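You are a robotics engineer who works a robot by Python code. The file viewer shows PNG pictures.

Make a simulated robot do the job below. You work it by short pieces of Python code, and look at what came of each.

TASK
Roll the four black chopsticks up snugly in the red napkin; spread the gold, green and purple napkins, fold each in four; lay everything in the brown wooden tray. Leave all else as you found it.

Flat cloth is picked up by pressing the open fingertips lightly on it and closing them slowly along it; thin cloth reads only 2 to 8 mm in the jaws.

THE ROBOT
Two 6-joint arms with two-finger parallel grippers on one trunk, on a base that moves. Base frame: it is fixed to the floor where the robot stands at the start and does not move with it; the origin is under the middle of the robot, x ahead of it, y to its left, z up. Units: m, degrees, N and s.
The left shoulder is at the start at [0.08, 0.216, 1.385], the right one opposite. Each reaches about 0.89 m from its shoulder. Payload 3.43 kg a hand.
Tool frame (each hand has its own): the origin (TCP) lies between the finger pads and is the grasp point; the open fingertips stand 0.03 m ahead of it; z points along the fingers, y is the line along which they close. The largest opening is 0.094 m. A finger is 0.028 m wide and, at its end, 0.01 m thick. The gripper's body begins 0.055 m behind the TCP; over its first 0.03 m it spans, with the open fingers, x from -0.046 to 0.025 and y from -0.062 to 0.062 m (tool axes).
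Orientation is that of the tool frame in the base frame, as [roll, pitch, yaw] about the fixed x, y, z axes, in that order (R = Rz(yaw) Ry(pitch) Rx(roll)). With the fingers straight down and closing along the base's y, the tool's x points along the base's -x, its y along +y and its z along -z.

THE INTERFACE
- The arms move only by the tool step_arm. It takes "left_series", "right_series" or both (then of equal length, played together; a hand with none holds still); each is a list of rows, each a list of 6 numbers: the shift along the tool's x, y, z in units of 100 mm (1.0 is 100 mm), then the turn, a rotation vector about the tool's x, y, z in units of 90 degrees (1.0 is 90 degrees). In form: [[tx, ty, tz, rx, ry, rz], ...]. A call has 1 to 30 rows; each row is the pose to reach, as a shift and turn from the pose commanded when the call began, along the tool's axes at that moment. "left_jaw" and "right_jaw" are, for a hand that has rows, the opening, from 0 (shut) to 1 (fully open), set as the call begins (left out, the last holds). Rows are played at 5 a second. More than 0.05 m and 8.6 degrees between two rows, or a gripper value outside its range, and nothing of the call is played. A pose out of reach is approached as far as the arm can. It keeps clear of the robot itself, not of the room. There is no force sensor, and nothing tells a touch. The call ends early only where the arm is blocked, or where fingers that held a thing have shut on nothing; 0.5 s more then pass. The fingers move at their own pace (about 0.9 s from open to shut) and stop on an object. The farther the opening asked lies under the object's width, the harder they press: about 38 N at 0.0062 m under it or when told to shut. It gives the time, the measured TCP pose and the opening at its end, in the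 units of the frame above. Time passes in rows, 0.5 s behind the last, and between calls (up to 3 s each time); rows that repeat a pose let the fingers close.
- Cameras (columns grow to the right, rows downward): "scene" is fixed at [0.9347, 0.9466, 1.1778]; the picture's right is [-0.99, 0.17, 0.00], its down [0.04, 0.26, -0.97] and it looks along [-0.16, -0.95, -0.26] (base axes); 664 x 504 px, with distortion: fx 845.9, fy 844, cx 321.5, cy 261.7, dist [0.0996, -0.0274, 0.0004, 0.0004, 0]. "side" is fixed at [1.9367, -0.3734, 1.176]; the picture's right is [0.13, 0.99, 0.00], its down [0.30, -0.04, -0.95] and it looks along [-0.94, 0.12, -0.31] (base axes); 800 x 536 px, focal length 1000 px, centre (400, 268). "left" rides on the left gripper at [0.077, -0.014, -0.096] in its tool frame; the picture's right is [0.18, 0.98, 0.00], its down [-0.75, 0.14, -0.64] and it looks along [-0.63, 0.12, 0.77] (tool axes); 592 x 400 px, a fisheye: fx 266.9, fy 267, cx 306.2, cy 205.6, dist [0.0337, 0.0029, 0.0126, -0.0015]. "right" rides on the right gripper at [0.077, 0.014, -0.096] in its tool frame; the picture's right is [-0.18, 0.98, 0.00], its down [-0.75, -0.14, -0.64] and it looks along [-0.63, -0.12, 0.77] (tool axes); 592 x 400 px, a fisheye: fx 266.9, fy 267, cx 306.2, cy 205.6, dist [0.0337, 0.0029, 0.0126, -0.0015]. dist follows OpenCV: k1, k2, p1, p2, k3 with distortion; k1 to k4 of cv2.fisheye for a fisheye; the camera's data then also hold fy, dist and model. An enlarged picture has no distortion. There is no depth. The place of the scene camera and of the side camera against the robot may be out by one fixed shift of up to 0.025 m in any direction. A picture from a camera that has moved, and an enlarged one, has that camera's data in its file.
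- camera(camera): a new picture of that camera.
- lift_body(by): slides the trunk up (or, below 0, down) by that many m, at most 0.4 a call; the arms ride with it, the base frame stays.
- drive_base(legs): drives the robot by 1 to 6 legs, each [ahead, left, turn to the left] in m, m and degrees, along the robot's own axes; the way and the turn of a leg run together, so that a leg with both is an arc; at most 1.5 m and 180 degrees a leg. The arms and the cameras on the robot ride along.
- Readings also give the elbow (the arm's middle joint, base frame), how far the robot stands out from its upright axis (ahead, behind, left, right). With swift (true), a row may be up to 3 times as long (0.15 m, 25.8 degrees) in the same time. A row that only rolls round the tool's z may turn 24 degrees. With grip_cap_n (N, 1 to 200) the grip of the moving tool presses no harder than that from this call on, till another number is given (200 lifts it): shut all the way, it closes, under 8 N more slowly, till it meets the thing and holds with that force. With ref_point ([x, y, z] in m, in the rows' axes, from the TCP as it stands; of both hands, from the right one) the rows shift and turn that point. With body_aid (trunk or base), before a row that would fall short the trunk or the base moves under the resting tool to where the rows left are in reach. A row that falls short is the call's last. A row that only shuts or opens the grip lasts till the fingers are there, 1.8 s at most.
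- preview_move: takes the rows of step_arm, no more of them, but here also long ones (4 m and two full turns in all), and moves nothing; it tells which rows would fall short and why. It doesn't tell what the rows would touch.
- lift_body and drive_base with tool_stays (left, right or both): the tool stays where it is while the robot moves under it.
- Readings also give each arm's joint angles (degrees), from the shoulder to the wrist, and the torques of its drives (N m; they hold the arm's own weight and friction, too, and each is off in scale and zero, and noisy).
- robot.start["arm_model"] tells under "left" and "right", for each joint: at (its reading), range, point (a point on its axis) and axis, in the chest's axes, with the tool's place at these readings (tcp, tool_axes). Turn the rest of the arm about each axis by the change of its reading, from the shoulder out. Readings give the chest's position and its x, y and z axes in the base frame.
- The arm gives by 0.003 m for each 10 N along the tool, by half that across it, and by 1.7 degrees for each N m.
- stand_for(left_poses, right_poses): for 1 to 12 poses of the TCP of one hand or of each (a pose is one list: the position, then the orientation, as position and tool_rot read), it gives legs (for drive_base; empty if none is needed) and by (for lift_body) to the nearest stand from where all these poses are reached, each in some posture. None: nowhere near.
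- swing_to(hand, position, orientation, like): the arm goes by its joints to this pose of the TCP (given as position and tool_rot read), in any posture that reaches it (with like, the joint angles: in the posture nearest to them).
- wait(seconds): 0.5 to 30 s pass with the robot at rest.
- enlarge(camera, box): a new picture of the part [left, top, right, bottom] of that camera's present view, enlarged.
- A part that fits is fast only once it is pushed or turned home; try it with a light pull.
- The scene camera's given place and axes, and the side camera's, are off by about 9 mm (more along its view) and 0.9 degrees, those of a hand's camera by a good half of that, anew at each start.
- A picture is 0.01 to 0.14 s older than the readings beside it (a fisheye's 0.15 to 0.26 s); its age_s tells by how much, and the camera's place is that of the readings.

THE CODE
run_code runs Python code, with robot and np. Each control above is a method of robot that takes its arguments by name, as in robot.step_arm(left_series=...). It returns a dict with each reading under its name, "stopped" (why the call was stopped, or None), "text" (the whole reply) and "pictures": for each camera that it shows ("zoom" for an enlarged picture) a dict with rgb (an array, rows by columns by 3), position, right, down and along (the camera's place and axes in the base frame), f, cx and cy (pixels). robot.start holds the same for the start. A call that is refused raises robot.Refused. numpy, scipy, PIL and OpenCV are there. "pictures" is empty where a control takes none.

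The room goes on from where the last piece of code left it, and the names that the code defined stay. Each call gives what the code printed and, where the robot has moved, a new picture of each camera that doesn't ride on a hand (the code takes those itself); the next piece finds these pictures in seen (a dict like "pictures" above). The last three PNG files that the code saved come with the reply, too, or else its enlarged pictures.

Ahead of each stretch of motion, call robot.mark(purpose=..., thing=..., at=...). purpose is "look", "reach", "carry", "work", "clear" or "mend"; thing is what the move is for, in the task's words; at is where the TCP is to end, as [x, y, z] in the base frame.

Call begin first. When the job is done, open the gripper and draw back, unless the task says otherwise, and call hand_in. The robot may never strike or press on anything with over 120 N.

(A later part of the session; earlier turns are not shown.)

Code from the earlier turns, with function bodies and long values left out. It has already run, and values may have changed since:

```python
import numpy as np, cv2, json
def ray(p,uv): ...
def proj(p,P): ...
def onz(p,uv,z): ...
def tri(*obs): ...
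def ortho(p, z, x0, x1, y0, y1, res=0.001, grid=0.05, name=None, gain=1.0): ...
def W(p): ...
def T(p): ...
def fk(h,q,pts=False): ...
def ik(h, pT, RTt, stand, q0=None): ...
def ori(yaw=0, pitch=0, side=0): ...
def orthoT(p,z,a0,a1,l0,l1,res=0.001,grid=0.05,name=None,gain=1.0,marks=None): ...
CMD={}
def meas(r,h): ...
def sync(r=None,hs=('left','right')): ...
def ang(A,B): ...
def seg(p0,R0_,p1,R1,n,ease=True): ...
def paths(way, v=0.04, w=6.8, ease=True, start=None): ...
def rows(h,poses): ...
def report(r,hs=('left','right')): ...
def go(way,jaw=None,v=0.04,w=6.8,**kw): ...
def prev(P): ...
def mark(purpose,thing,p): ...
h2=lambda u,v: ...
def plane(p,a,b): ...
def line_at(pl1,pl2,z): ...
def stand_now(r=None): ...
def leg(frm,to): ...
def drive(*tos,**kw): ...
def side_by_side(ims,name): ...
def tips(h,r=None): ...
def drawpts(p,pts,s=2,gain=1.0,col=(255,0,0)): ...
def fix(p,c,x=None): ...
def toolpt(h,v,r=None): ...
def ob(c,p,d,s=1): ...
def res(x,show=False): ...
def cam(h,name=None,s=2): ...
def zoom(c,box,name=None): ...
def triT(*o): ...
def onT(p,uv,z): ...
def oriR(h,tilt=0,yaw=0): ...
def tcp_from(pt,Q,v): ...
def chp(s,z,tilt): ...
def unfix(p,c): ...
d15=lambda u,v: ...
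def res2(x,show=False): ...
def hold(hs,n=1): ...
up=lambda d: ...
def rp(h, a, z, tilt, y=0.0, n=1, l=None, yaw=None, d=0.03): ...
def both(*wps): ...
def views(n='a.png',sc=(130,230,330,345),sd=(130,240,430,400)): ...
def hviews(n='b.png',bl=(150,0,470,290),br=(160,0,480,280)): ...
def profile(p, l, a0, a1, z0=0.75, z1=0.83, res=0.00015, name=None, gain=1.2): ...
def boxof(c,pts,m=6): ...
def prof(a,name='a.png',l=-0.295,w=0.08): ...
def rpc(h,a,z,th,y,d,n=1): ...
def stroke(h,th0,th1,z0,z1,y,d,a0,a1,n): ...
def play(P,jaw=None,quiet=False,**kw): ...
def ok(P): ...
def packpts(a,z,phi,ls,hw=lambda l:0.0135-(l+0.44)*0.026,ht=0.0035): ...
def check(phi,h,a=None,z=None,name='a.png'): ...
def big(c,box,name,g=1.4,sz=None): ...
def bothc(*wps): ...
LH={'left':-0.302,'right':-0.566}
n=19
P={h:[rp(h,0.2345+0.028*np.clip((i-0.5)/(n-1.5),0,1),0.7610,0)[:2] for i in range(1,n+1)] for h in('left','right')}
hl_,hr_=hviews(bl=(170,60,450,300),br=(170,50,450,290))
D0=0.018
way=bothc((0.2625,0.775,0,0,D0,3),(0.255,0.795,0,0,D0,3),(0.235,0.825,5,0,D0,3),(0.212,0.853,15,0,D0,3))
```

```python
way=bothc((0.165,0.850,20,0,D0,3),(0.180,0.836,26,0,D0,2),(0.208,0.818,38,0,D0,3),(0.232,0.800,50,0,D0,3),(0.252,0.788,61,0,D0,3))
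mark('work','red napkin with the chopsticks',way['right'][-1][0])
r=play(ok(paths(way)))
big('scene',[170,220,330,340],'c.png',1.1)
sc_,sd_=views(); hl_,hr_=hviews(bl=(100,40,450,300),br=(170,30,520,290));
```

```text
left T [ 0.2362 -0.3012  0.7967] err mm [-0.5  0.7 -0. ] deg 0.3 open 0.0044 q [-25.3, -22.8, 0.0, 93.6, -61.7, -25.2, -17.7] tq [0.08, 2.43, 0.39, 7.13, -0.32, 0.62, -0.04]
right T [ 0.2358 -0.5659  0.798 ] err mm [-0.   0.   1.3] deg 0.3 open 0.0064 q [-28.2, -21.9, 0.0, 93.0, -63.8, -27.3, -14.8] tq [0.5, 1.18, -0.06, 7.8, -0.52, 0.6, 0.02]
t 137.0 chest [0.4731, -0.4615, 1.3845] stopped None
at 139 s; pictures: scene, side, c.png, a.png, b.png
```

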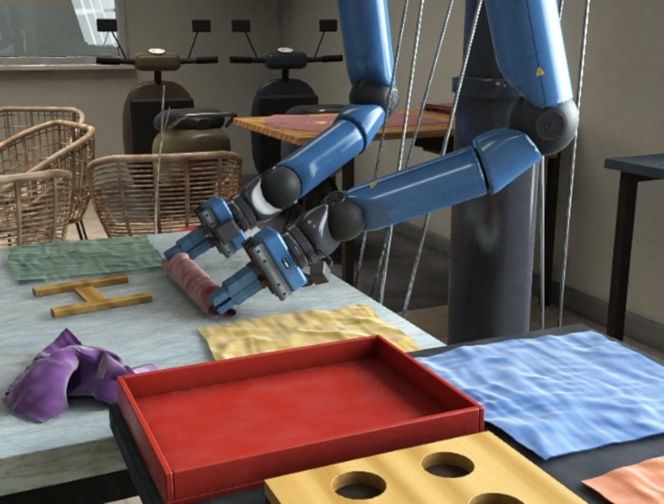

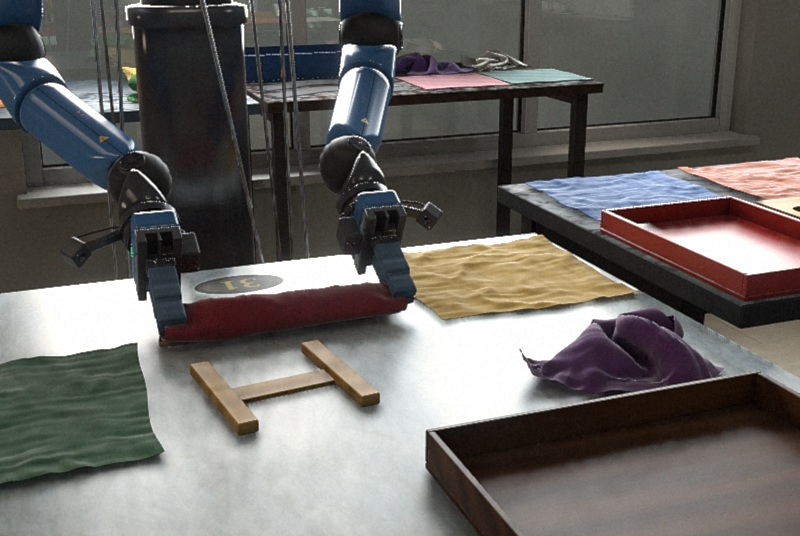

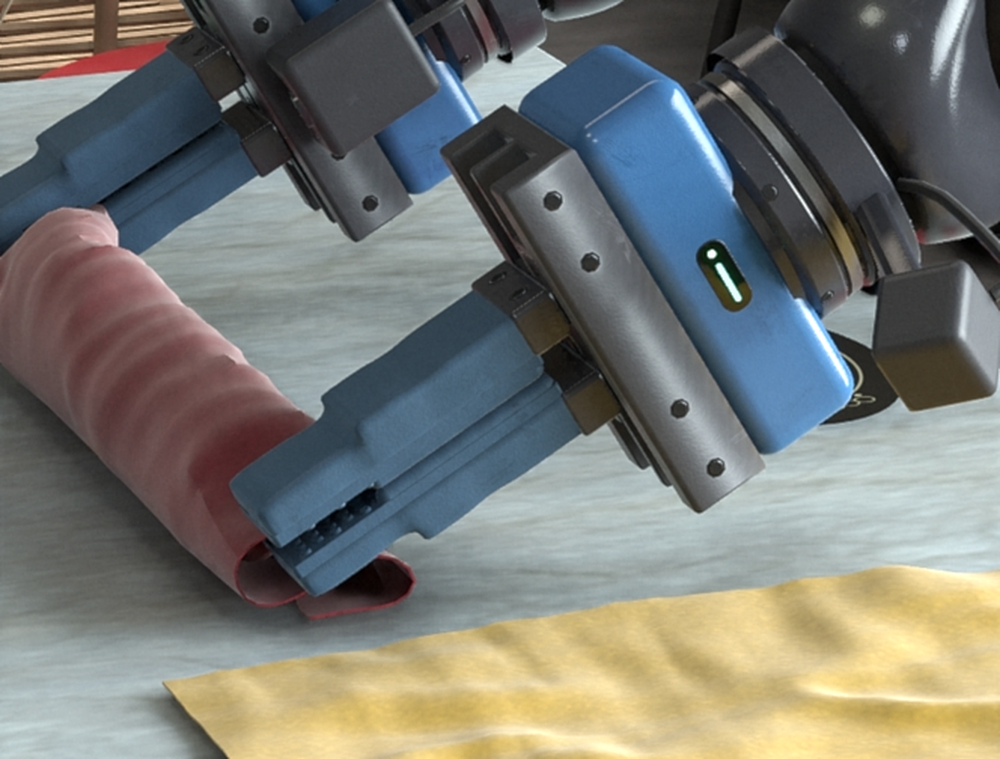

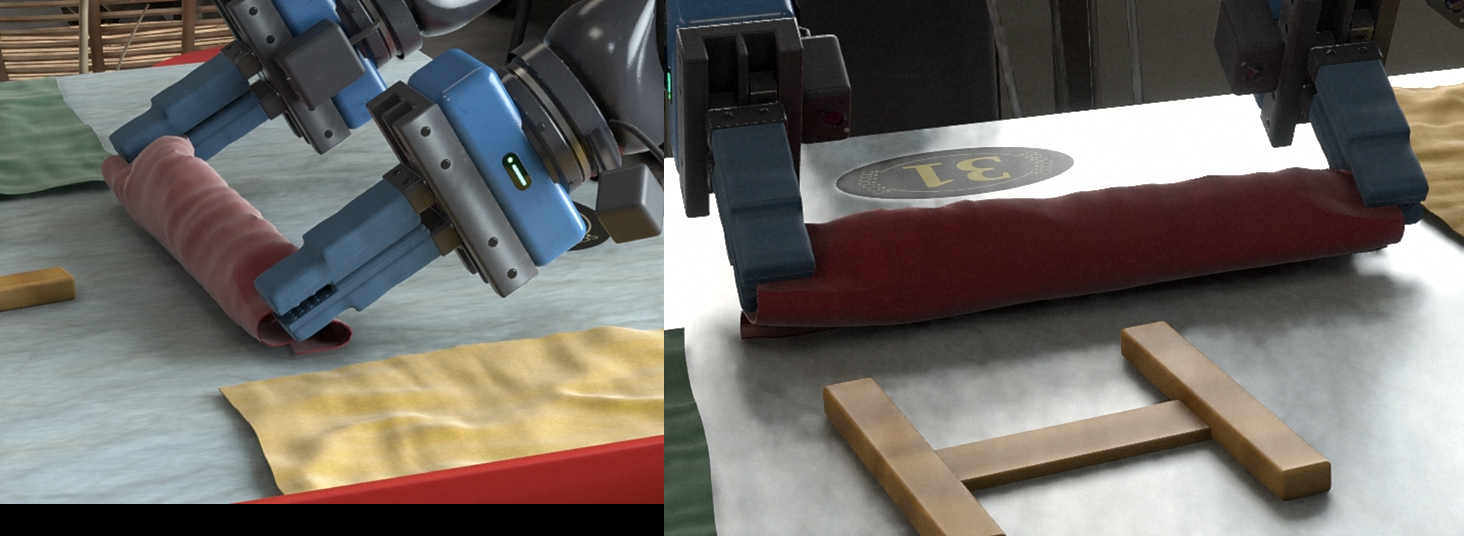

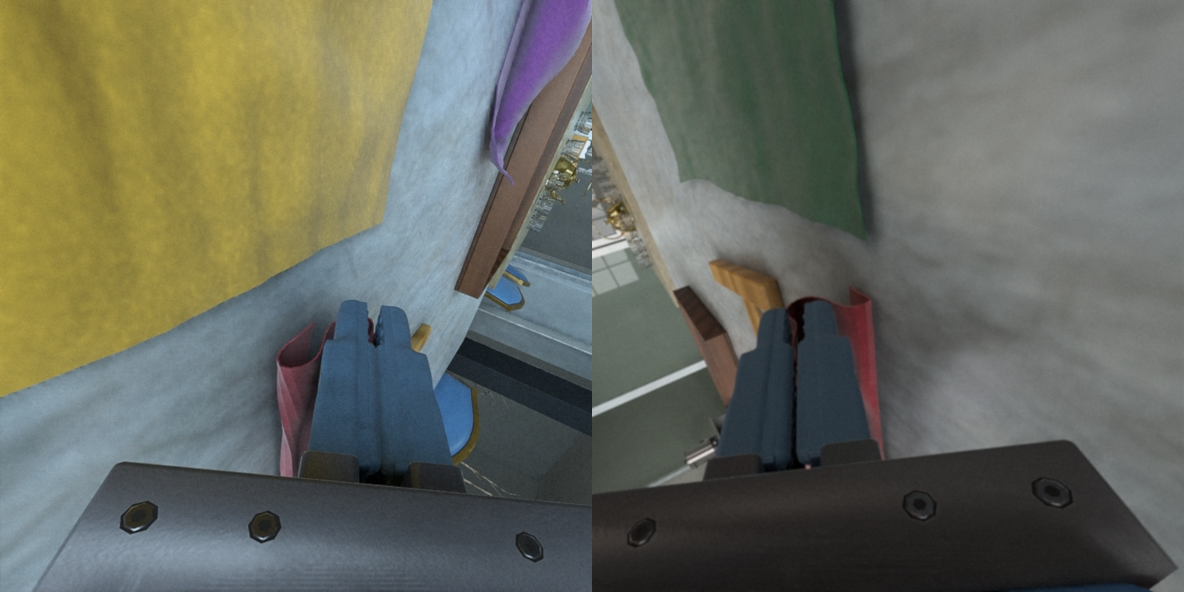

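```python
zs=zoom('side',[180,0,330,290],'a.png'); zc=zoom('scene',[330,0,600,345],'b.png')
for th,a in((0,-0.025),(-10,-0.025),(0,0.0)):
    way=bothc((0.20,0.835,35,0,D0),(0.05,0.84,th,0,D0),(a,0.835,th,0,D0),(a,0.80,th,0,D0),(0.08,0.79,10,0,D0),(0.2,0.788,60,0,D0))
    prev(paths(way))
```

```text
every row is in reach
every row is in reach
every row is in reach
at 143 s; pictures: scene, side, a.png, b.png
```

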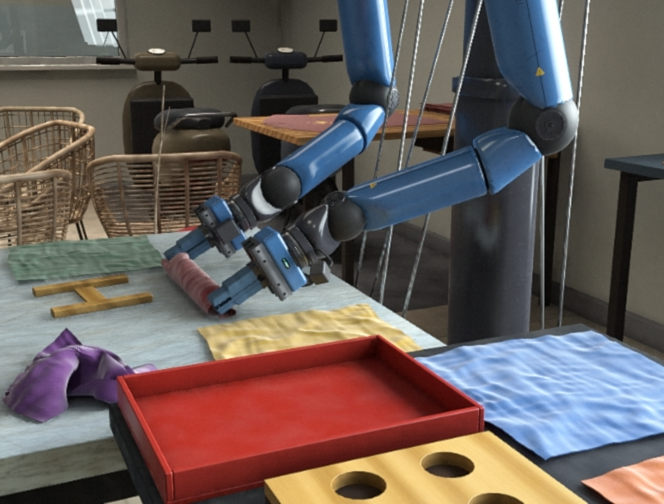

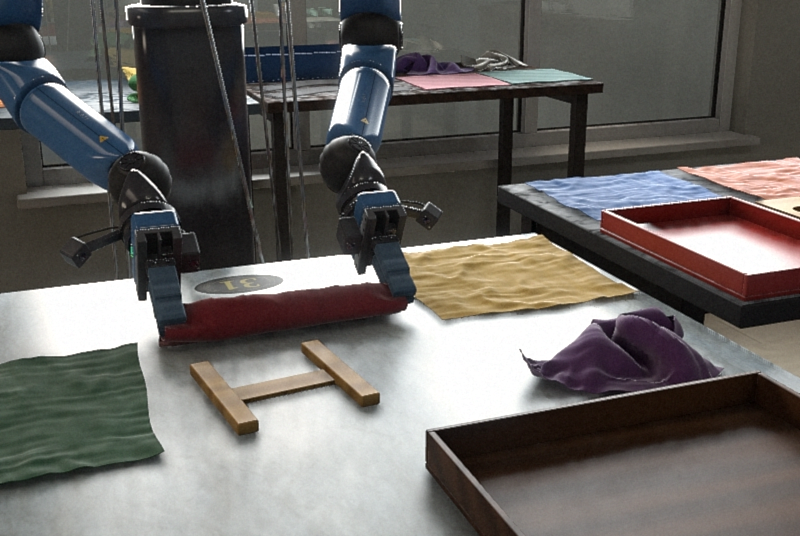

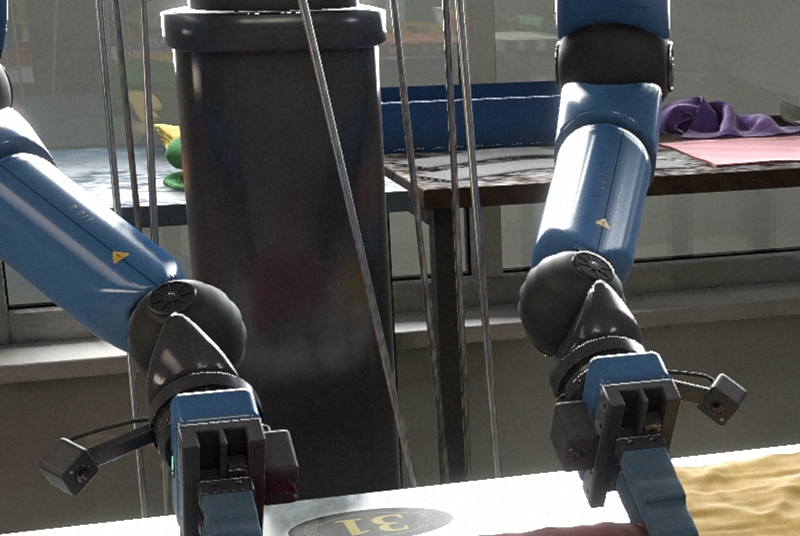

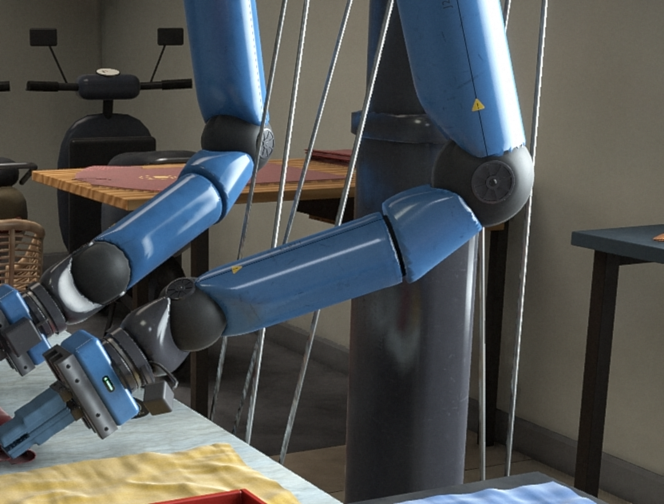

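```python
SL={'s1':plane(zs,(303,0),(412,484)),'s2':plane(zs,(394,0),(446,478)),'s3':plane(zs,(460,0),(498,474)),'s4':plane(zs,(447,0),(468,470)),'s5':plane(zs,(100,0),(147,515))}
CL={'c1':plane(zc,(284,0),(211,418)),'c2':plane(zc,(306,0),(248,440)),'c3':plane(zc,(351,0),(235,432)),'c4':plane(zc,(391,0),(283,455))}
st=stand_now()
for a in SL:
    for b in CL:
        q=[T(line_at(SL[a],CL[b],z)) for z in(0.27,0.78,1.2)]
        d=q[0][:2]-np.array(st[:2])
        if min(np.linalg.norm(d-[0.2185,0.108]),np.linalg.norm(d-[0.139,-0.17]))<0.04: print(a,b,d.round(3),[x.round(3) for x in q])
print('front edge',onT(zc,[(180,403),(345,504)],0.758),onT(zs,[(0,531),(580,470)],0.758))
```

```text
s1 c2 [0.215 0.109] [array([ 0.031, -0.329,  0.27 ]), array([-0.073, -0.397,  0.78 ]), array([-0.159, -0.453,  1.2  ])]
s1 c4 [0.218 0.109] [array([ 0.033, -0.33 ,  0.27 ]), array([-0.128, -0.388,  0.78 ]), array([-0.261, -0.435,  1.2  ])]
s2 c2 [0.202 0.086] [array([ 0.018, -0.353,  0.27 ]), array([-0.057, -0.369,  0.78 ]), array([-0.118, -0.382,  1.2  ])]
s2 c4 [0.202 0.086] [array([ 0.018, -0.353,  0.27 ]), array([-0.108, -0.357,  0.78 ]), array([-0.211, -0.361,  1.2  ])]
s3 c2 [0.217 0.112] [array([ 0.033, -0.326,  0.27 ]), array([-0.035, -0.332,  0.78 ]), array([-0.092, -0.337,  1.2  ])]
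s3 c4 [0.219 0.111] [array([ 0.035, -0.327,  0.27 ]), array([-0.083, -0.32 ,  0.78 ]), array([-0.18 , -0.314,  1.2  ])]
s5 c1 [ 0.145 -0.156] [array([-0.039, -0.594,  0.27 ]), array([-0.127, -0.586,  0.78 ]), array([-0.2  , -0.579,  1.2  ])]
s5 c3 [ 0.144 -0.156] [array([-0.04 , -0.594,  0.27 ]), array([-0.178, -0.582,  0.78 ]), array([-0.291, -0.572,  1.2  ])]
front edge [[ 0.0043 -0.4378  0.758 ]
 [ 0.0054 -0.0761  0.758 ]] [[-0.0064 -0.6938  0.758 ]
 [ 0.006  -0.2781  0.758 ]]
at 143 s; pictures: none, as the robot has not moved
```

```python
way=bothc((0.235,0.812,52,0,D0,2),(0.18,0.848,33,0,D0,3),(0.06,0.853,8,0,D0,5),(-0.008,0.850,0,0,D0,3),(-0.027,0.838,0,0,D0,3),(-0.027,0.803,0,0,D0,4))
mark('mend','red napkin with the chopsticks',way['right'][-1][0])
r=play(ok(paths(way)))
big('scene',[300,220,440,350],'c.png',1.1)
hl_,hr_=hviews(bl=(100,40,450,300),br=(170,30,520,290));
```

```text
left T [-0.0267 -0.3016  0.8214] err mm [-0.2  0.4  0.4] deg 0.3 open 0.004 q [-45.1, -39.3, 0.0, 126.2, -0.1, -87.0, -44.9] tq [0.72, -2.83, 0.36, 6.65, 0.07, 0.11, 0.0]
right T [-0.0274 -0.5663  0.8221] err mm [ 0.1 -0.3  1.1] deg 0.2 open 0.0064 q [-46.6, -38.6, 0.0, 126.0, 0.0, -87.3, -43.6] tq [0.54, -4.48, -0.05, 7.48, -0.01, 0.11, 0.01]
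t 147.4 chest [0.473, -0.4616, 1.3845] stopped None
at 148 s; pictures: scene, side, c.png, b.png
```

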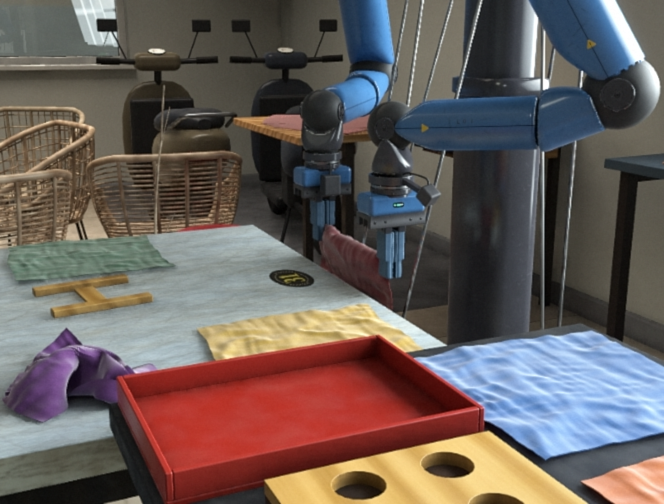

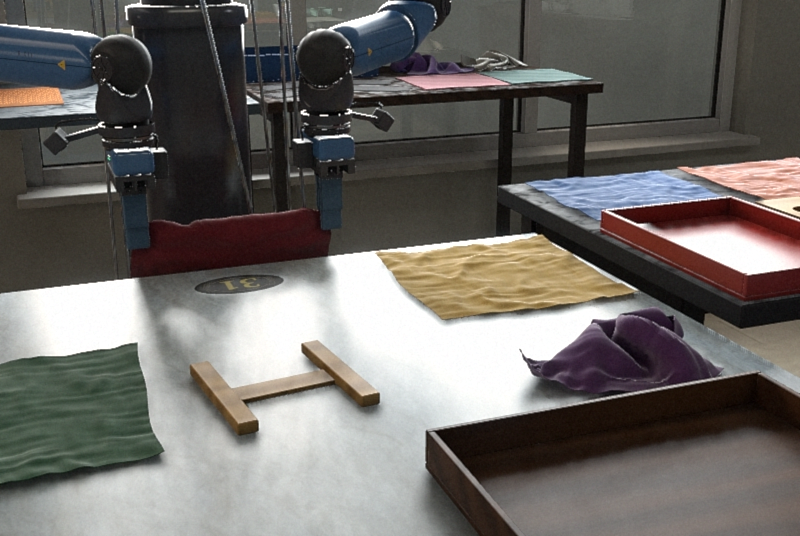

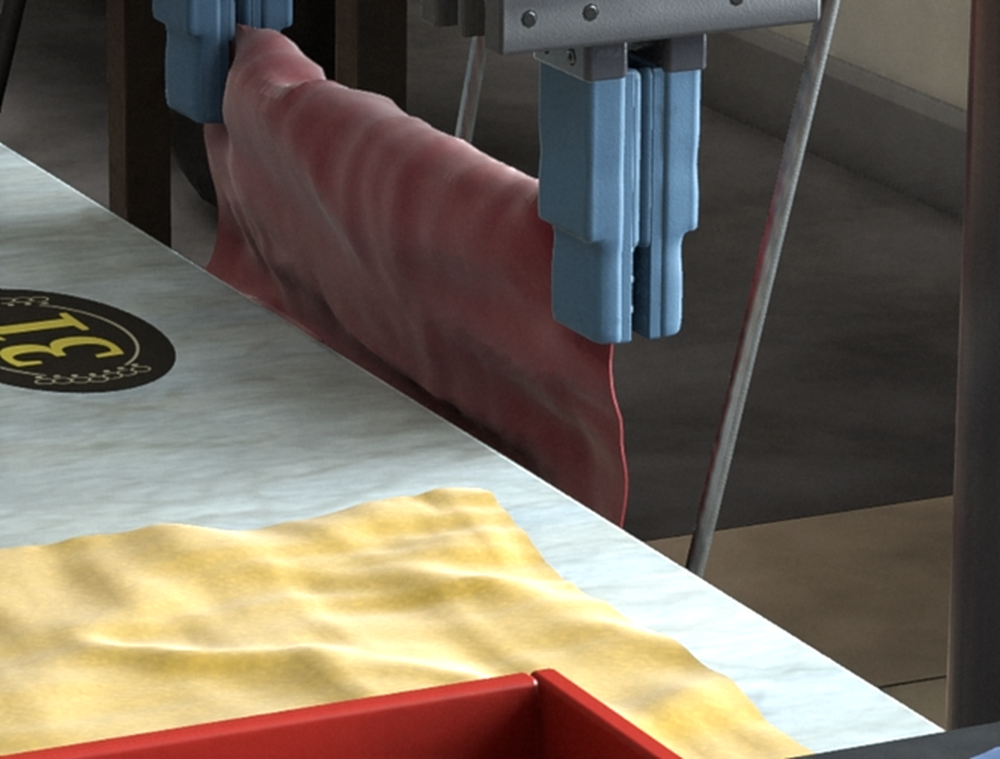

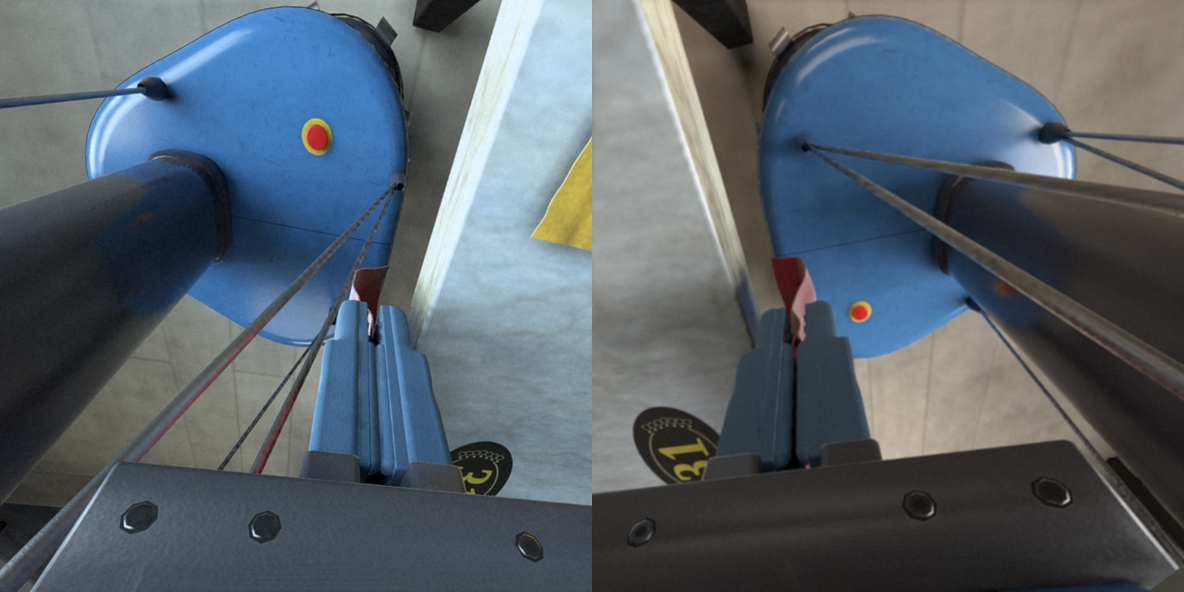

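```python
way=bothc((-0.012,0.789,0,0,D0,2),(0.03,0.785,0,0,D0,3),(0.11,0.783,5,0,D0,5),(0.20,0.783,35,0,D0,5),(0.255,0.7865,62,0,D0,5))
mark('work','red napkin with the chopsticks',way['right'][-1][0])
r=play(ok(paths(way)))
big('scene',[150,220,310,340],'c.png',1.1)
sc_,sd_=views(); hl_,hr_=hviews(bl=(100,40,450,300),br=(170,30,520,290));
```

```text
left T [ 0.2393 -0.3016  0.7953] err mm [-0.3  0.4  0.3] deg 0.2 open 0.0036 q [-25.4, -22.2, 0.0, 92.2, -66.6, -24.6, -13.0] tq [0.03, 2.38, 0.47, 7.44, -0.35, 0.36, -0.03]
right T [ 0.239  -0.5656  0.7961] err mm [0.4 0.4 1.1] deg 0.2 open 0.006 q [-27.9, -21.4, 0.0, 91.8, -66.5, -26.5, -12.3] tq [-0.3, 2.1, 0.05, 7.63, -0.51, 0.36, 0.01]
t 153.0 chest [0.4733, -0.4616, 1.3845] stopped None
at 153 s; pictures: scene, side, c.png, a.png, b.png
```

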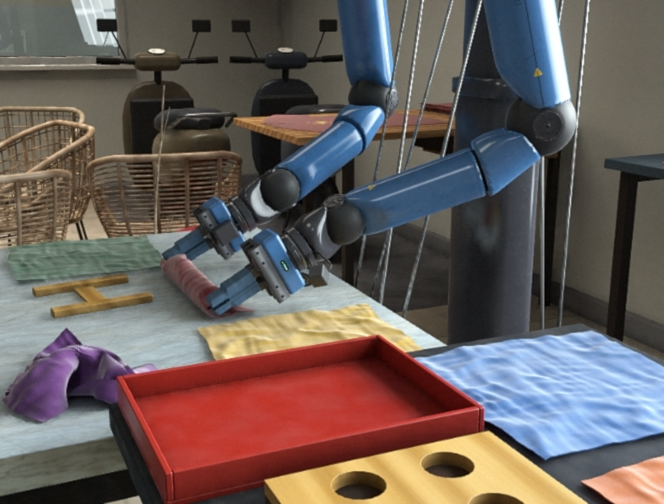

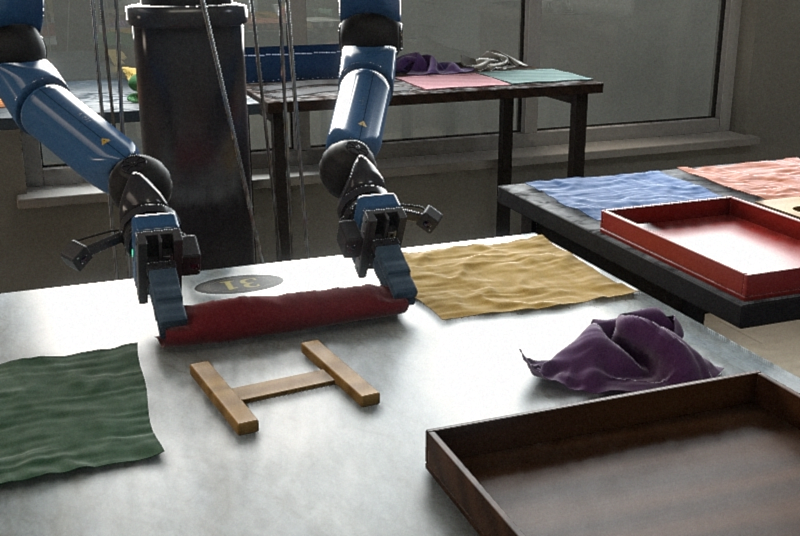

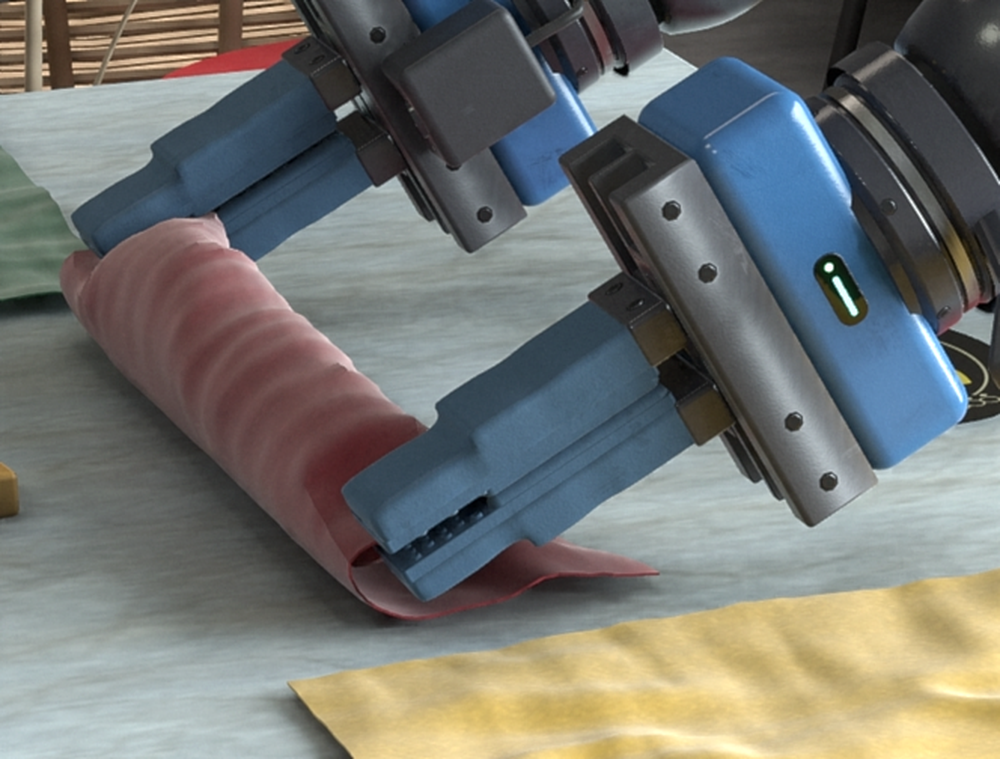

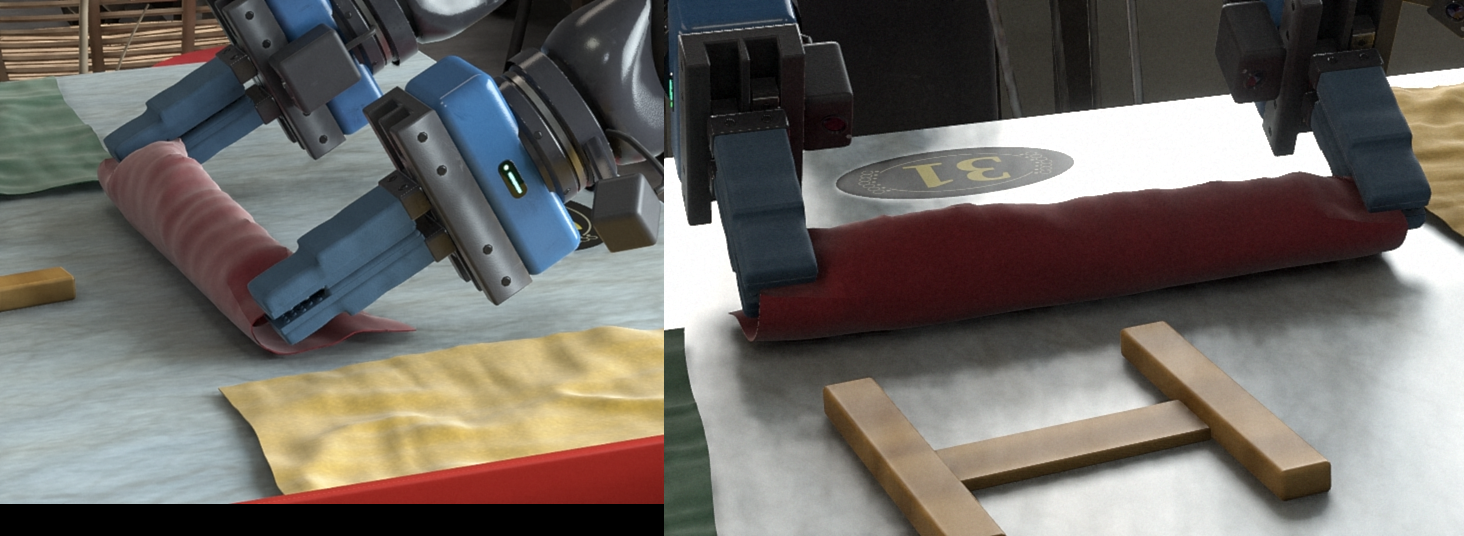

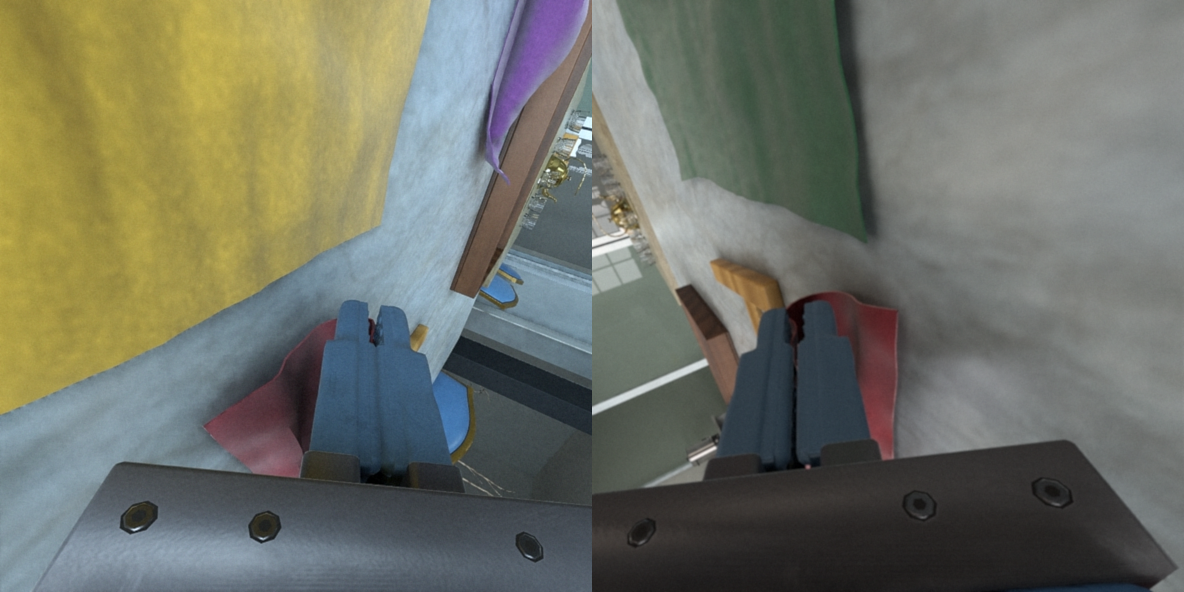

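```python
def rel(h,dl,*a):
    return rp(h,a[0],a[1],a[2],a[3],a[5],l=LH[h]+dl*(1 if h=='left' else -1),d=a[4])
way={h:[rel(h,0,0.255,0.7865,62,-0.005,D0,3),rel(h,0.024,0.253,0.790,60,-0.005,D0,3),rel(h,0.026,0.245,0.812,42,0,0.03,3),rel(h,0.008,0.245,0.822,0,0,0.03,6)] for h in('left','right')}
mark('clear','red napkin with the chopsticks',way['right'][-1][0])
r=play(ok(paths(way)),{'left':0.016,'right':0.018})
prof(0.24,'c.png')
sc_,sd_=views(); hl_,hr_=hviews(bl=(170,60,450,300),br=(170,50,450,290));
```

```text
left T [ 0.2456 -0.2938  0.8521] err mm [0.1 0.2 0.1] deg 0.3 open 0.0156 q [-11.1, 0.7, 0.0, 102.2, 0.2, -102.9, -78.7] tq [0.65, 10.1, 0.42, 6.96, 0.02, 0.01, 0.04]
right T [ 0.2452 -0.5741  0.8519] err mm [ 0.7 -0.1 -0.1] deg 0.1 open 0.018 q [-13.0, 1.3, 0.0, 101.5, -0.1, -102.7, -77.4] tq [0.34, 9.47, 0.25, 7.09, -0.12, 0.11, 0.01]
t 157.3 chest [0.4737, -0.4615, 1.3845] stopped None
at 157 s; pictures: scene, side, c.png, a.png, b.png
```

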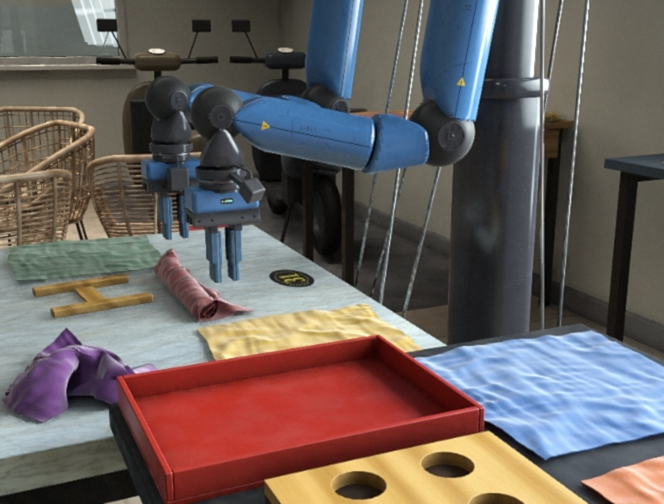

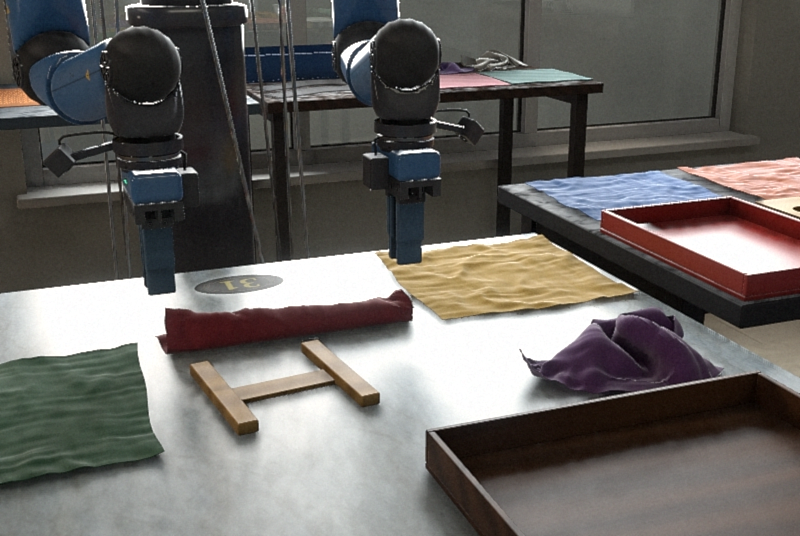

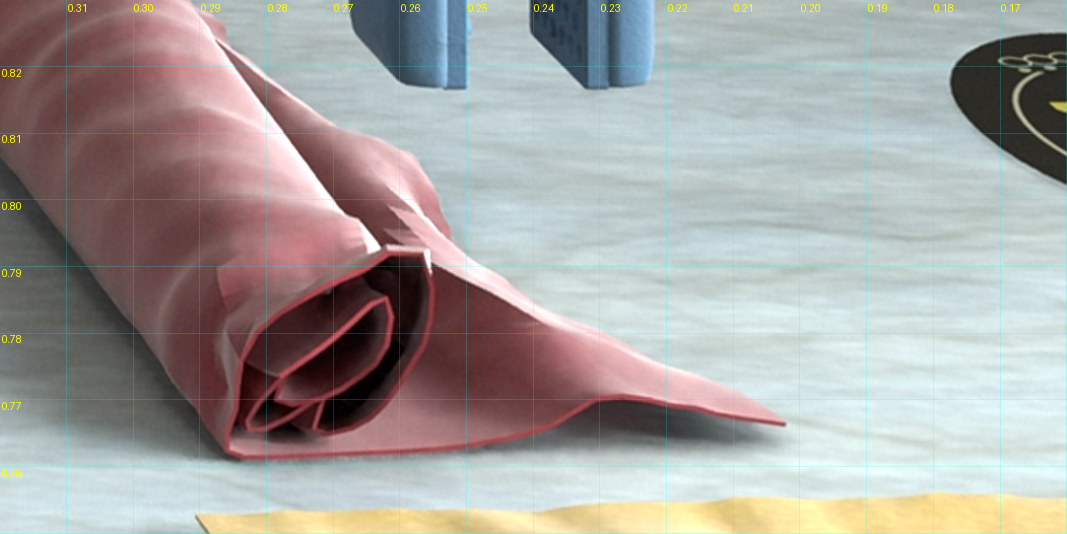

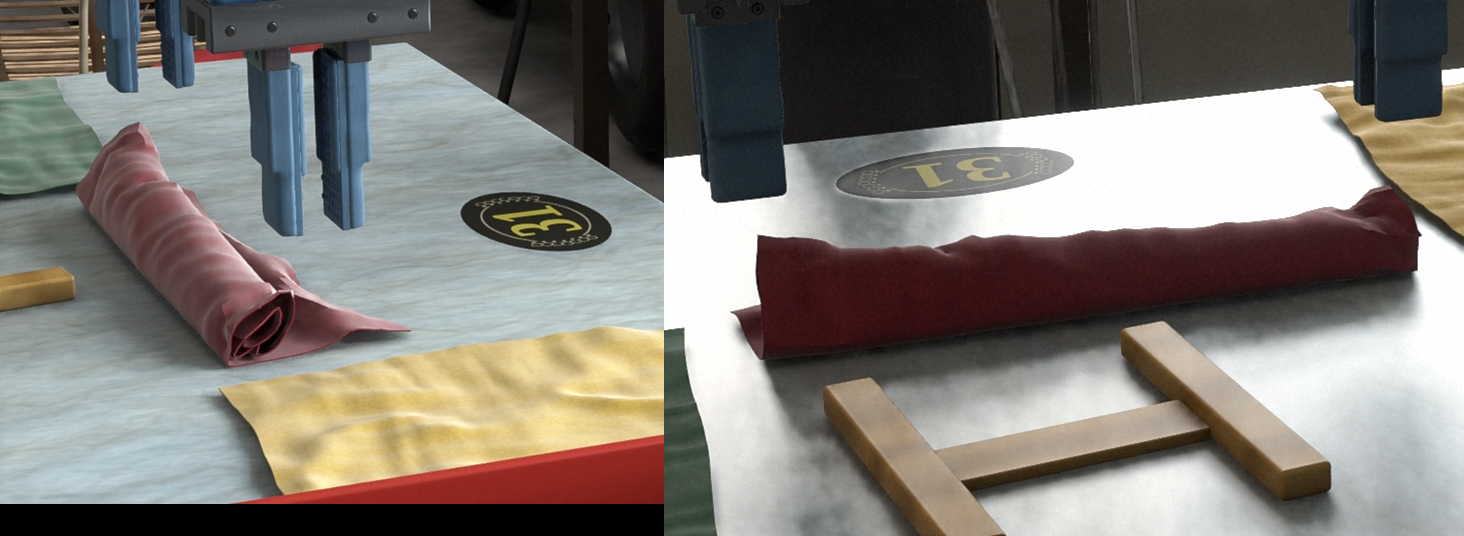

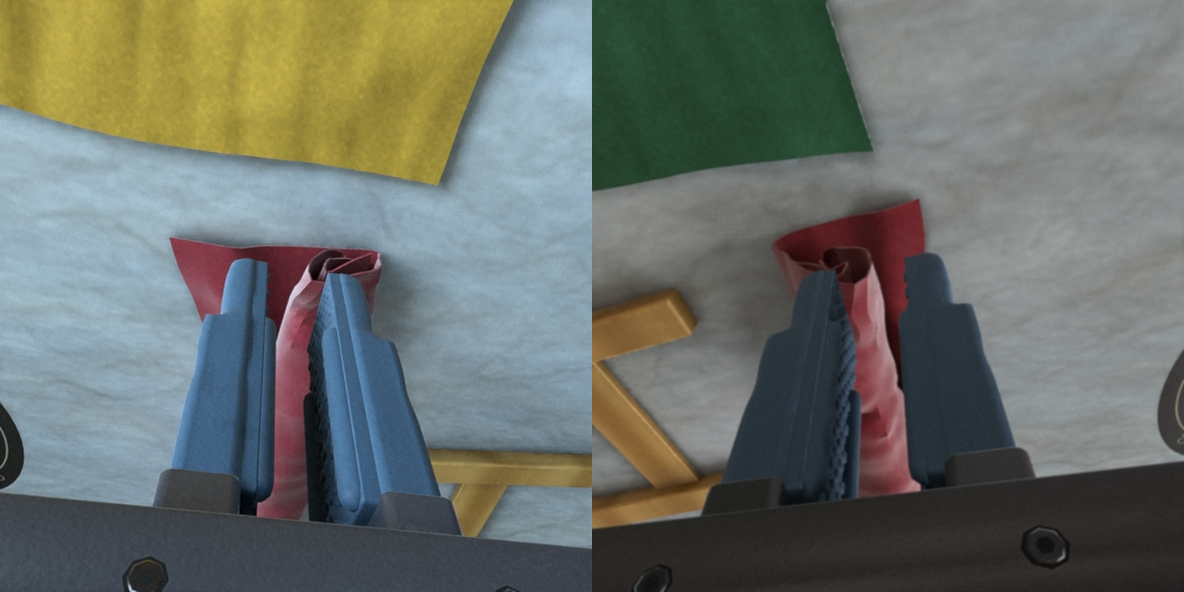

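```python
views(); hviews()
print(CMD)
```

```text
{'left': (array([ 0.2455, -0.294 ,  0.852 ]), array([[ 0.0035,  1.    ,  0.    ],
       [ 1.    , -0.0035,  0.    ],
       [ 0.    ,  0.    , -1.    ]])), 'right': (array([ 0.2445, -0.574 ,  0.852 ]), array([[-0.0035, -1.    , -0.    ],
       [-1.    ,  0.0035,  0.    ],
       [-0.    ,  0.    , -1.    ]]))}
at 157 s; pictures: a.png, b.png
```

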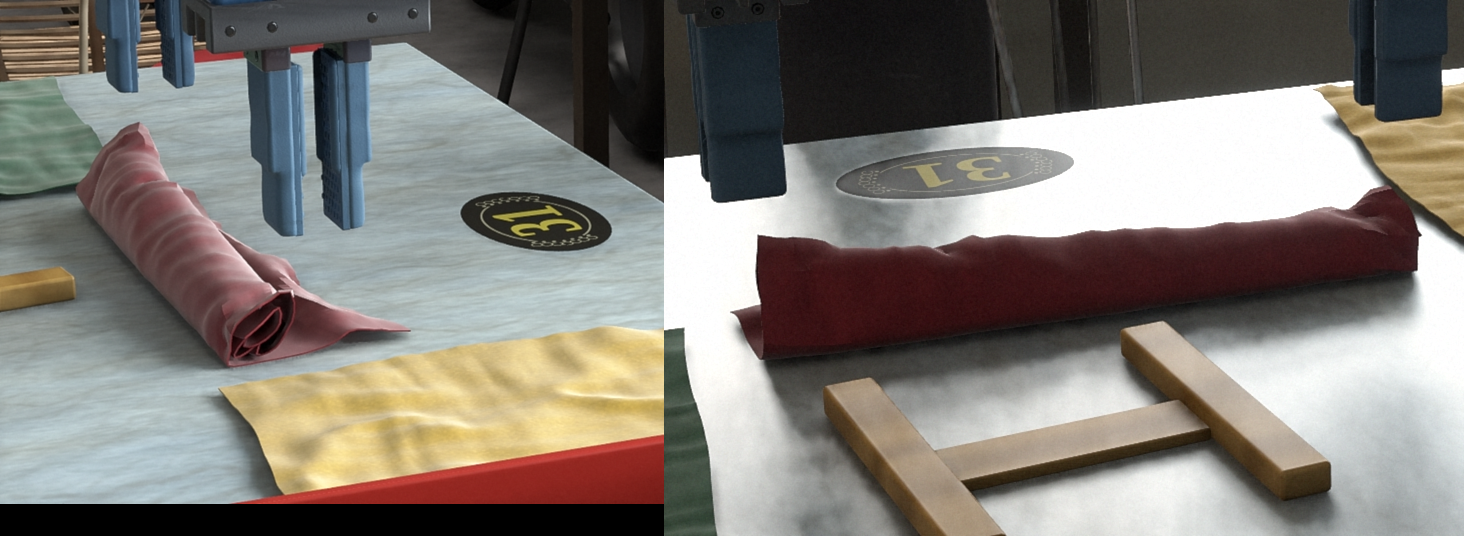

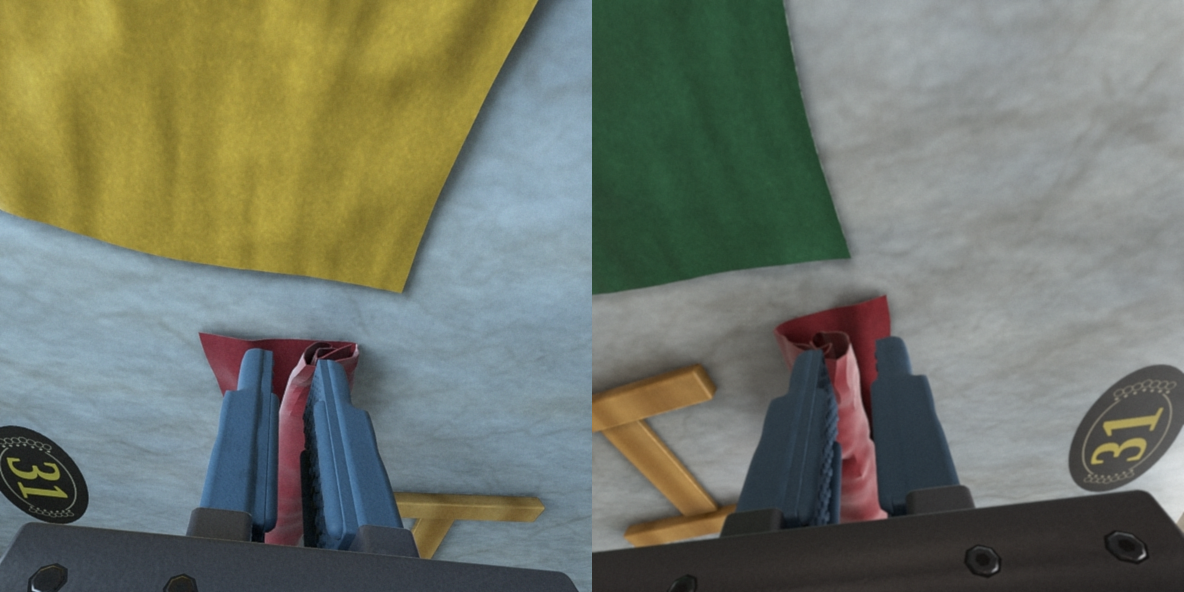

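```python
prof(0.245,'a.png')
pl=cam('left'); pr=cam('right')
I1=orthoT(zoom('left',(150,0,470,290)),0.76,0.17,0.34,-0.36,-0.22,res=0.0003,grid=0.02)
I2=orthoT(zoom('right',(160,0,480,280)),0.76,0.17,0.34,-0.65,-0.51,res=0.0003,grid=0.02)
side_by_side([np.array(I1),np.array(I2)],'b.png')
```

```text
at 157 s; pictures: a.png, b.png
```

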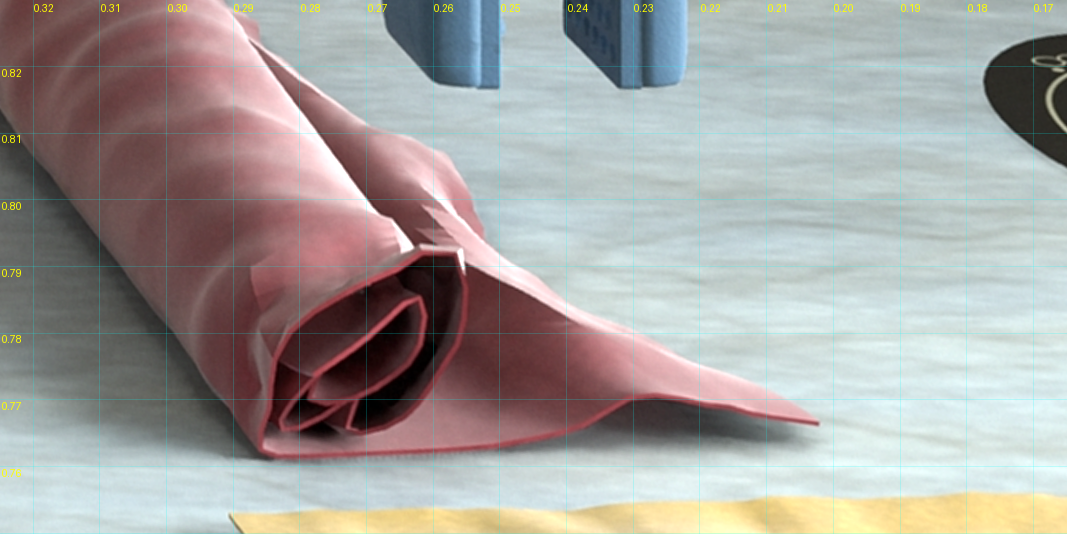

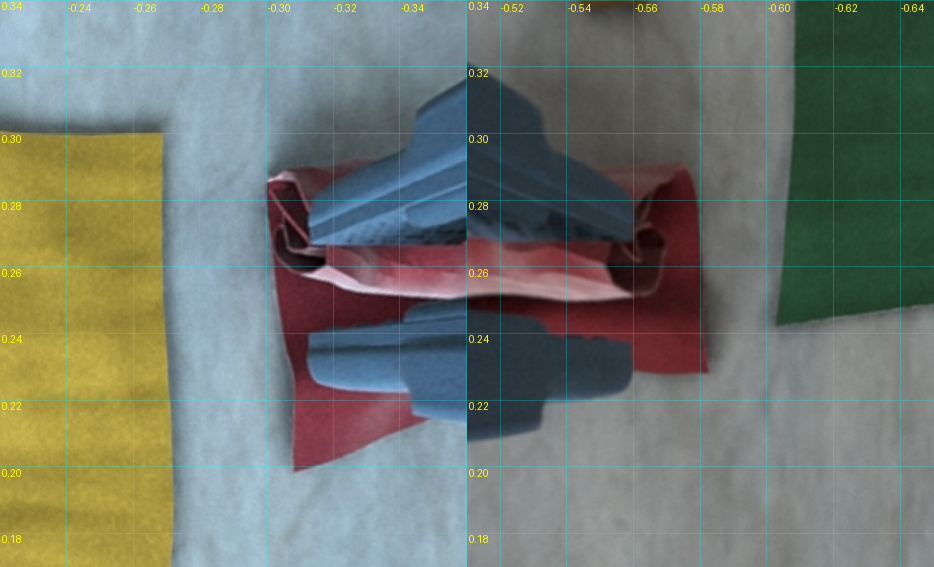

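```python
LH={'left':-0.303,'right':-0.564}
def endpinch(a_near,op=0.052,zt=0.7610,pre=True):
    ac=a_near+op/2
    mark('reach','red napkin roll',(ac,LH['left'],zt+0.03))
    P=paths(both((ac,0.805,0,0,3),(ac,0.772,0,0,2),(ac,zt,0,0,2)))
    ok(P); play(P,{'left':op,'right':op},quiet=True)
    mark('work','red napkin roll',(a_near+0.003,LH['left'],zt+0.03))
    n=int(round((op-0.006)/0.003))
    P=paths(both((ac,zt,0,0,1),(a_near+0.003,zt,0,0,n),(a_near+0.003,zt,0,0,2)))
    return play(P,{'left':0,'right':0},grip_cap_n=7.5)
r=endpinch(0.243)
views(); hviews()
```

```text
left T [ 0.2464 -0.3023  0.792 ] err mm [-0.   0.7  1. ] deg 0.2 open 0.008 q [-12.5, 1.0, 0.0, 91.0, 0.0, -92.1, -77.4] tq [-0.27, 10.09, 0.27, 6.36, 0.41, 0.02, -0.02]
right T [ 0.2458 -0.5639  0.7914] err mm [0.2 0.1 0.4] deg 0.2 open 0.0076 q [-14.5, 1.7, 0.0, 90.1, -0.2, -91.7, -75.8] tq [-0.54, 9.39, 0.06, 6.99, 0.3, 0.09, 0.06]
t 166.5 chest [0.473, -0.4616, 1.3845] stopped None
at 168 s; pictures: scene, side, a.png, b.png
```

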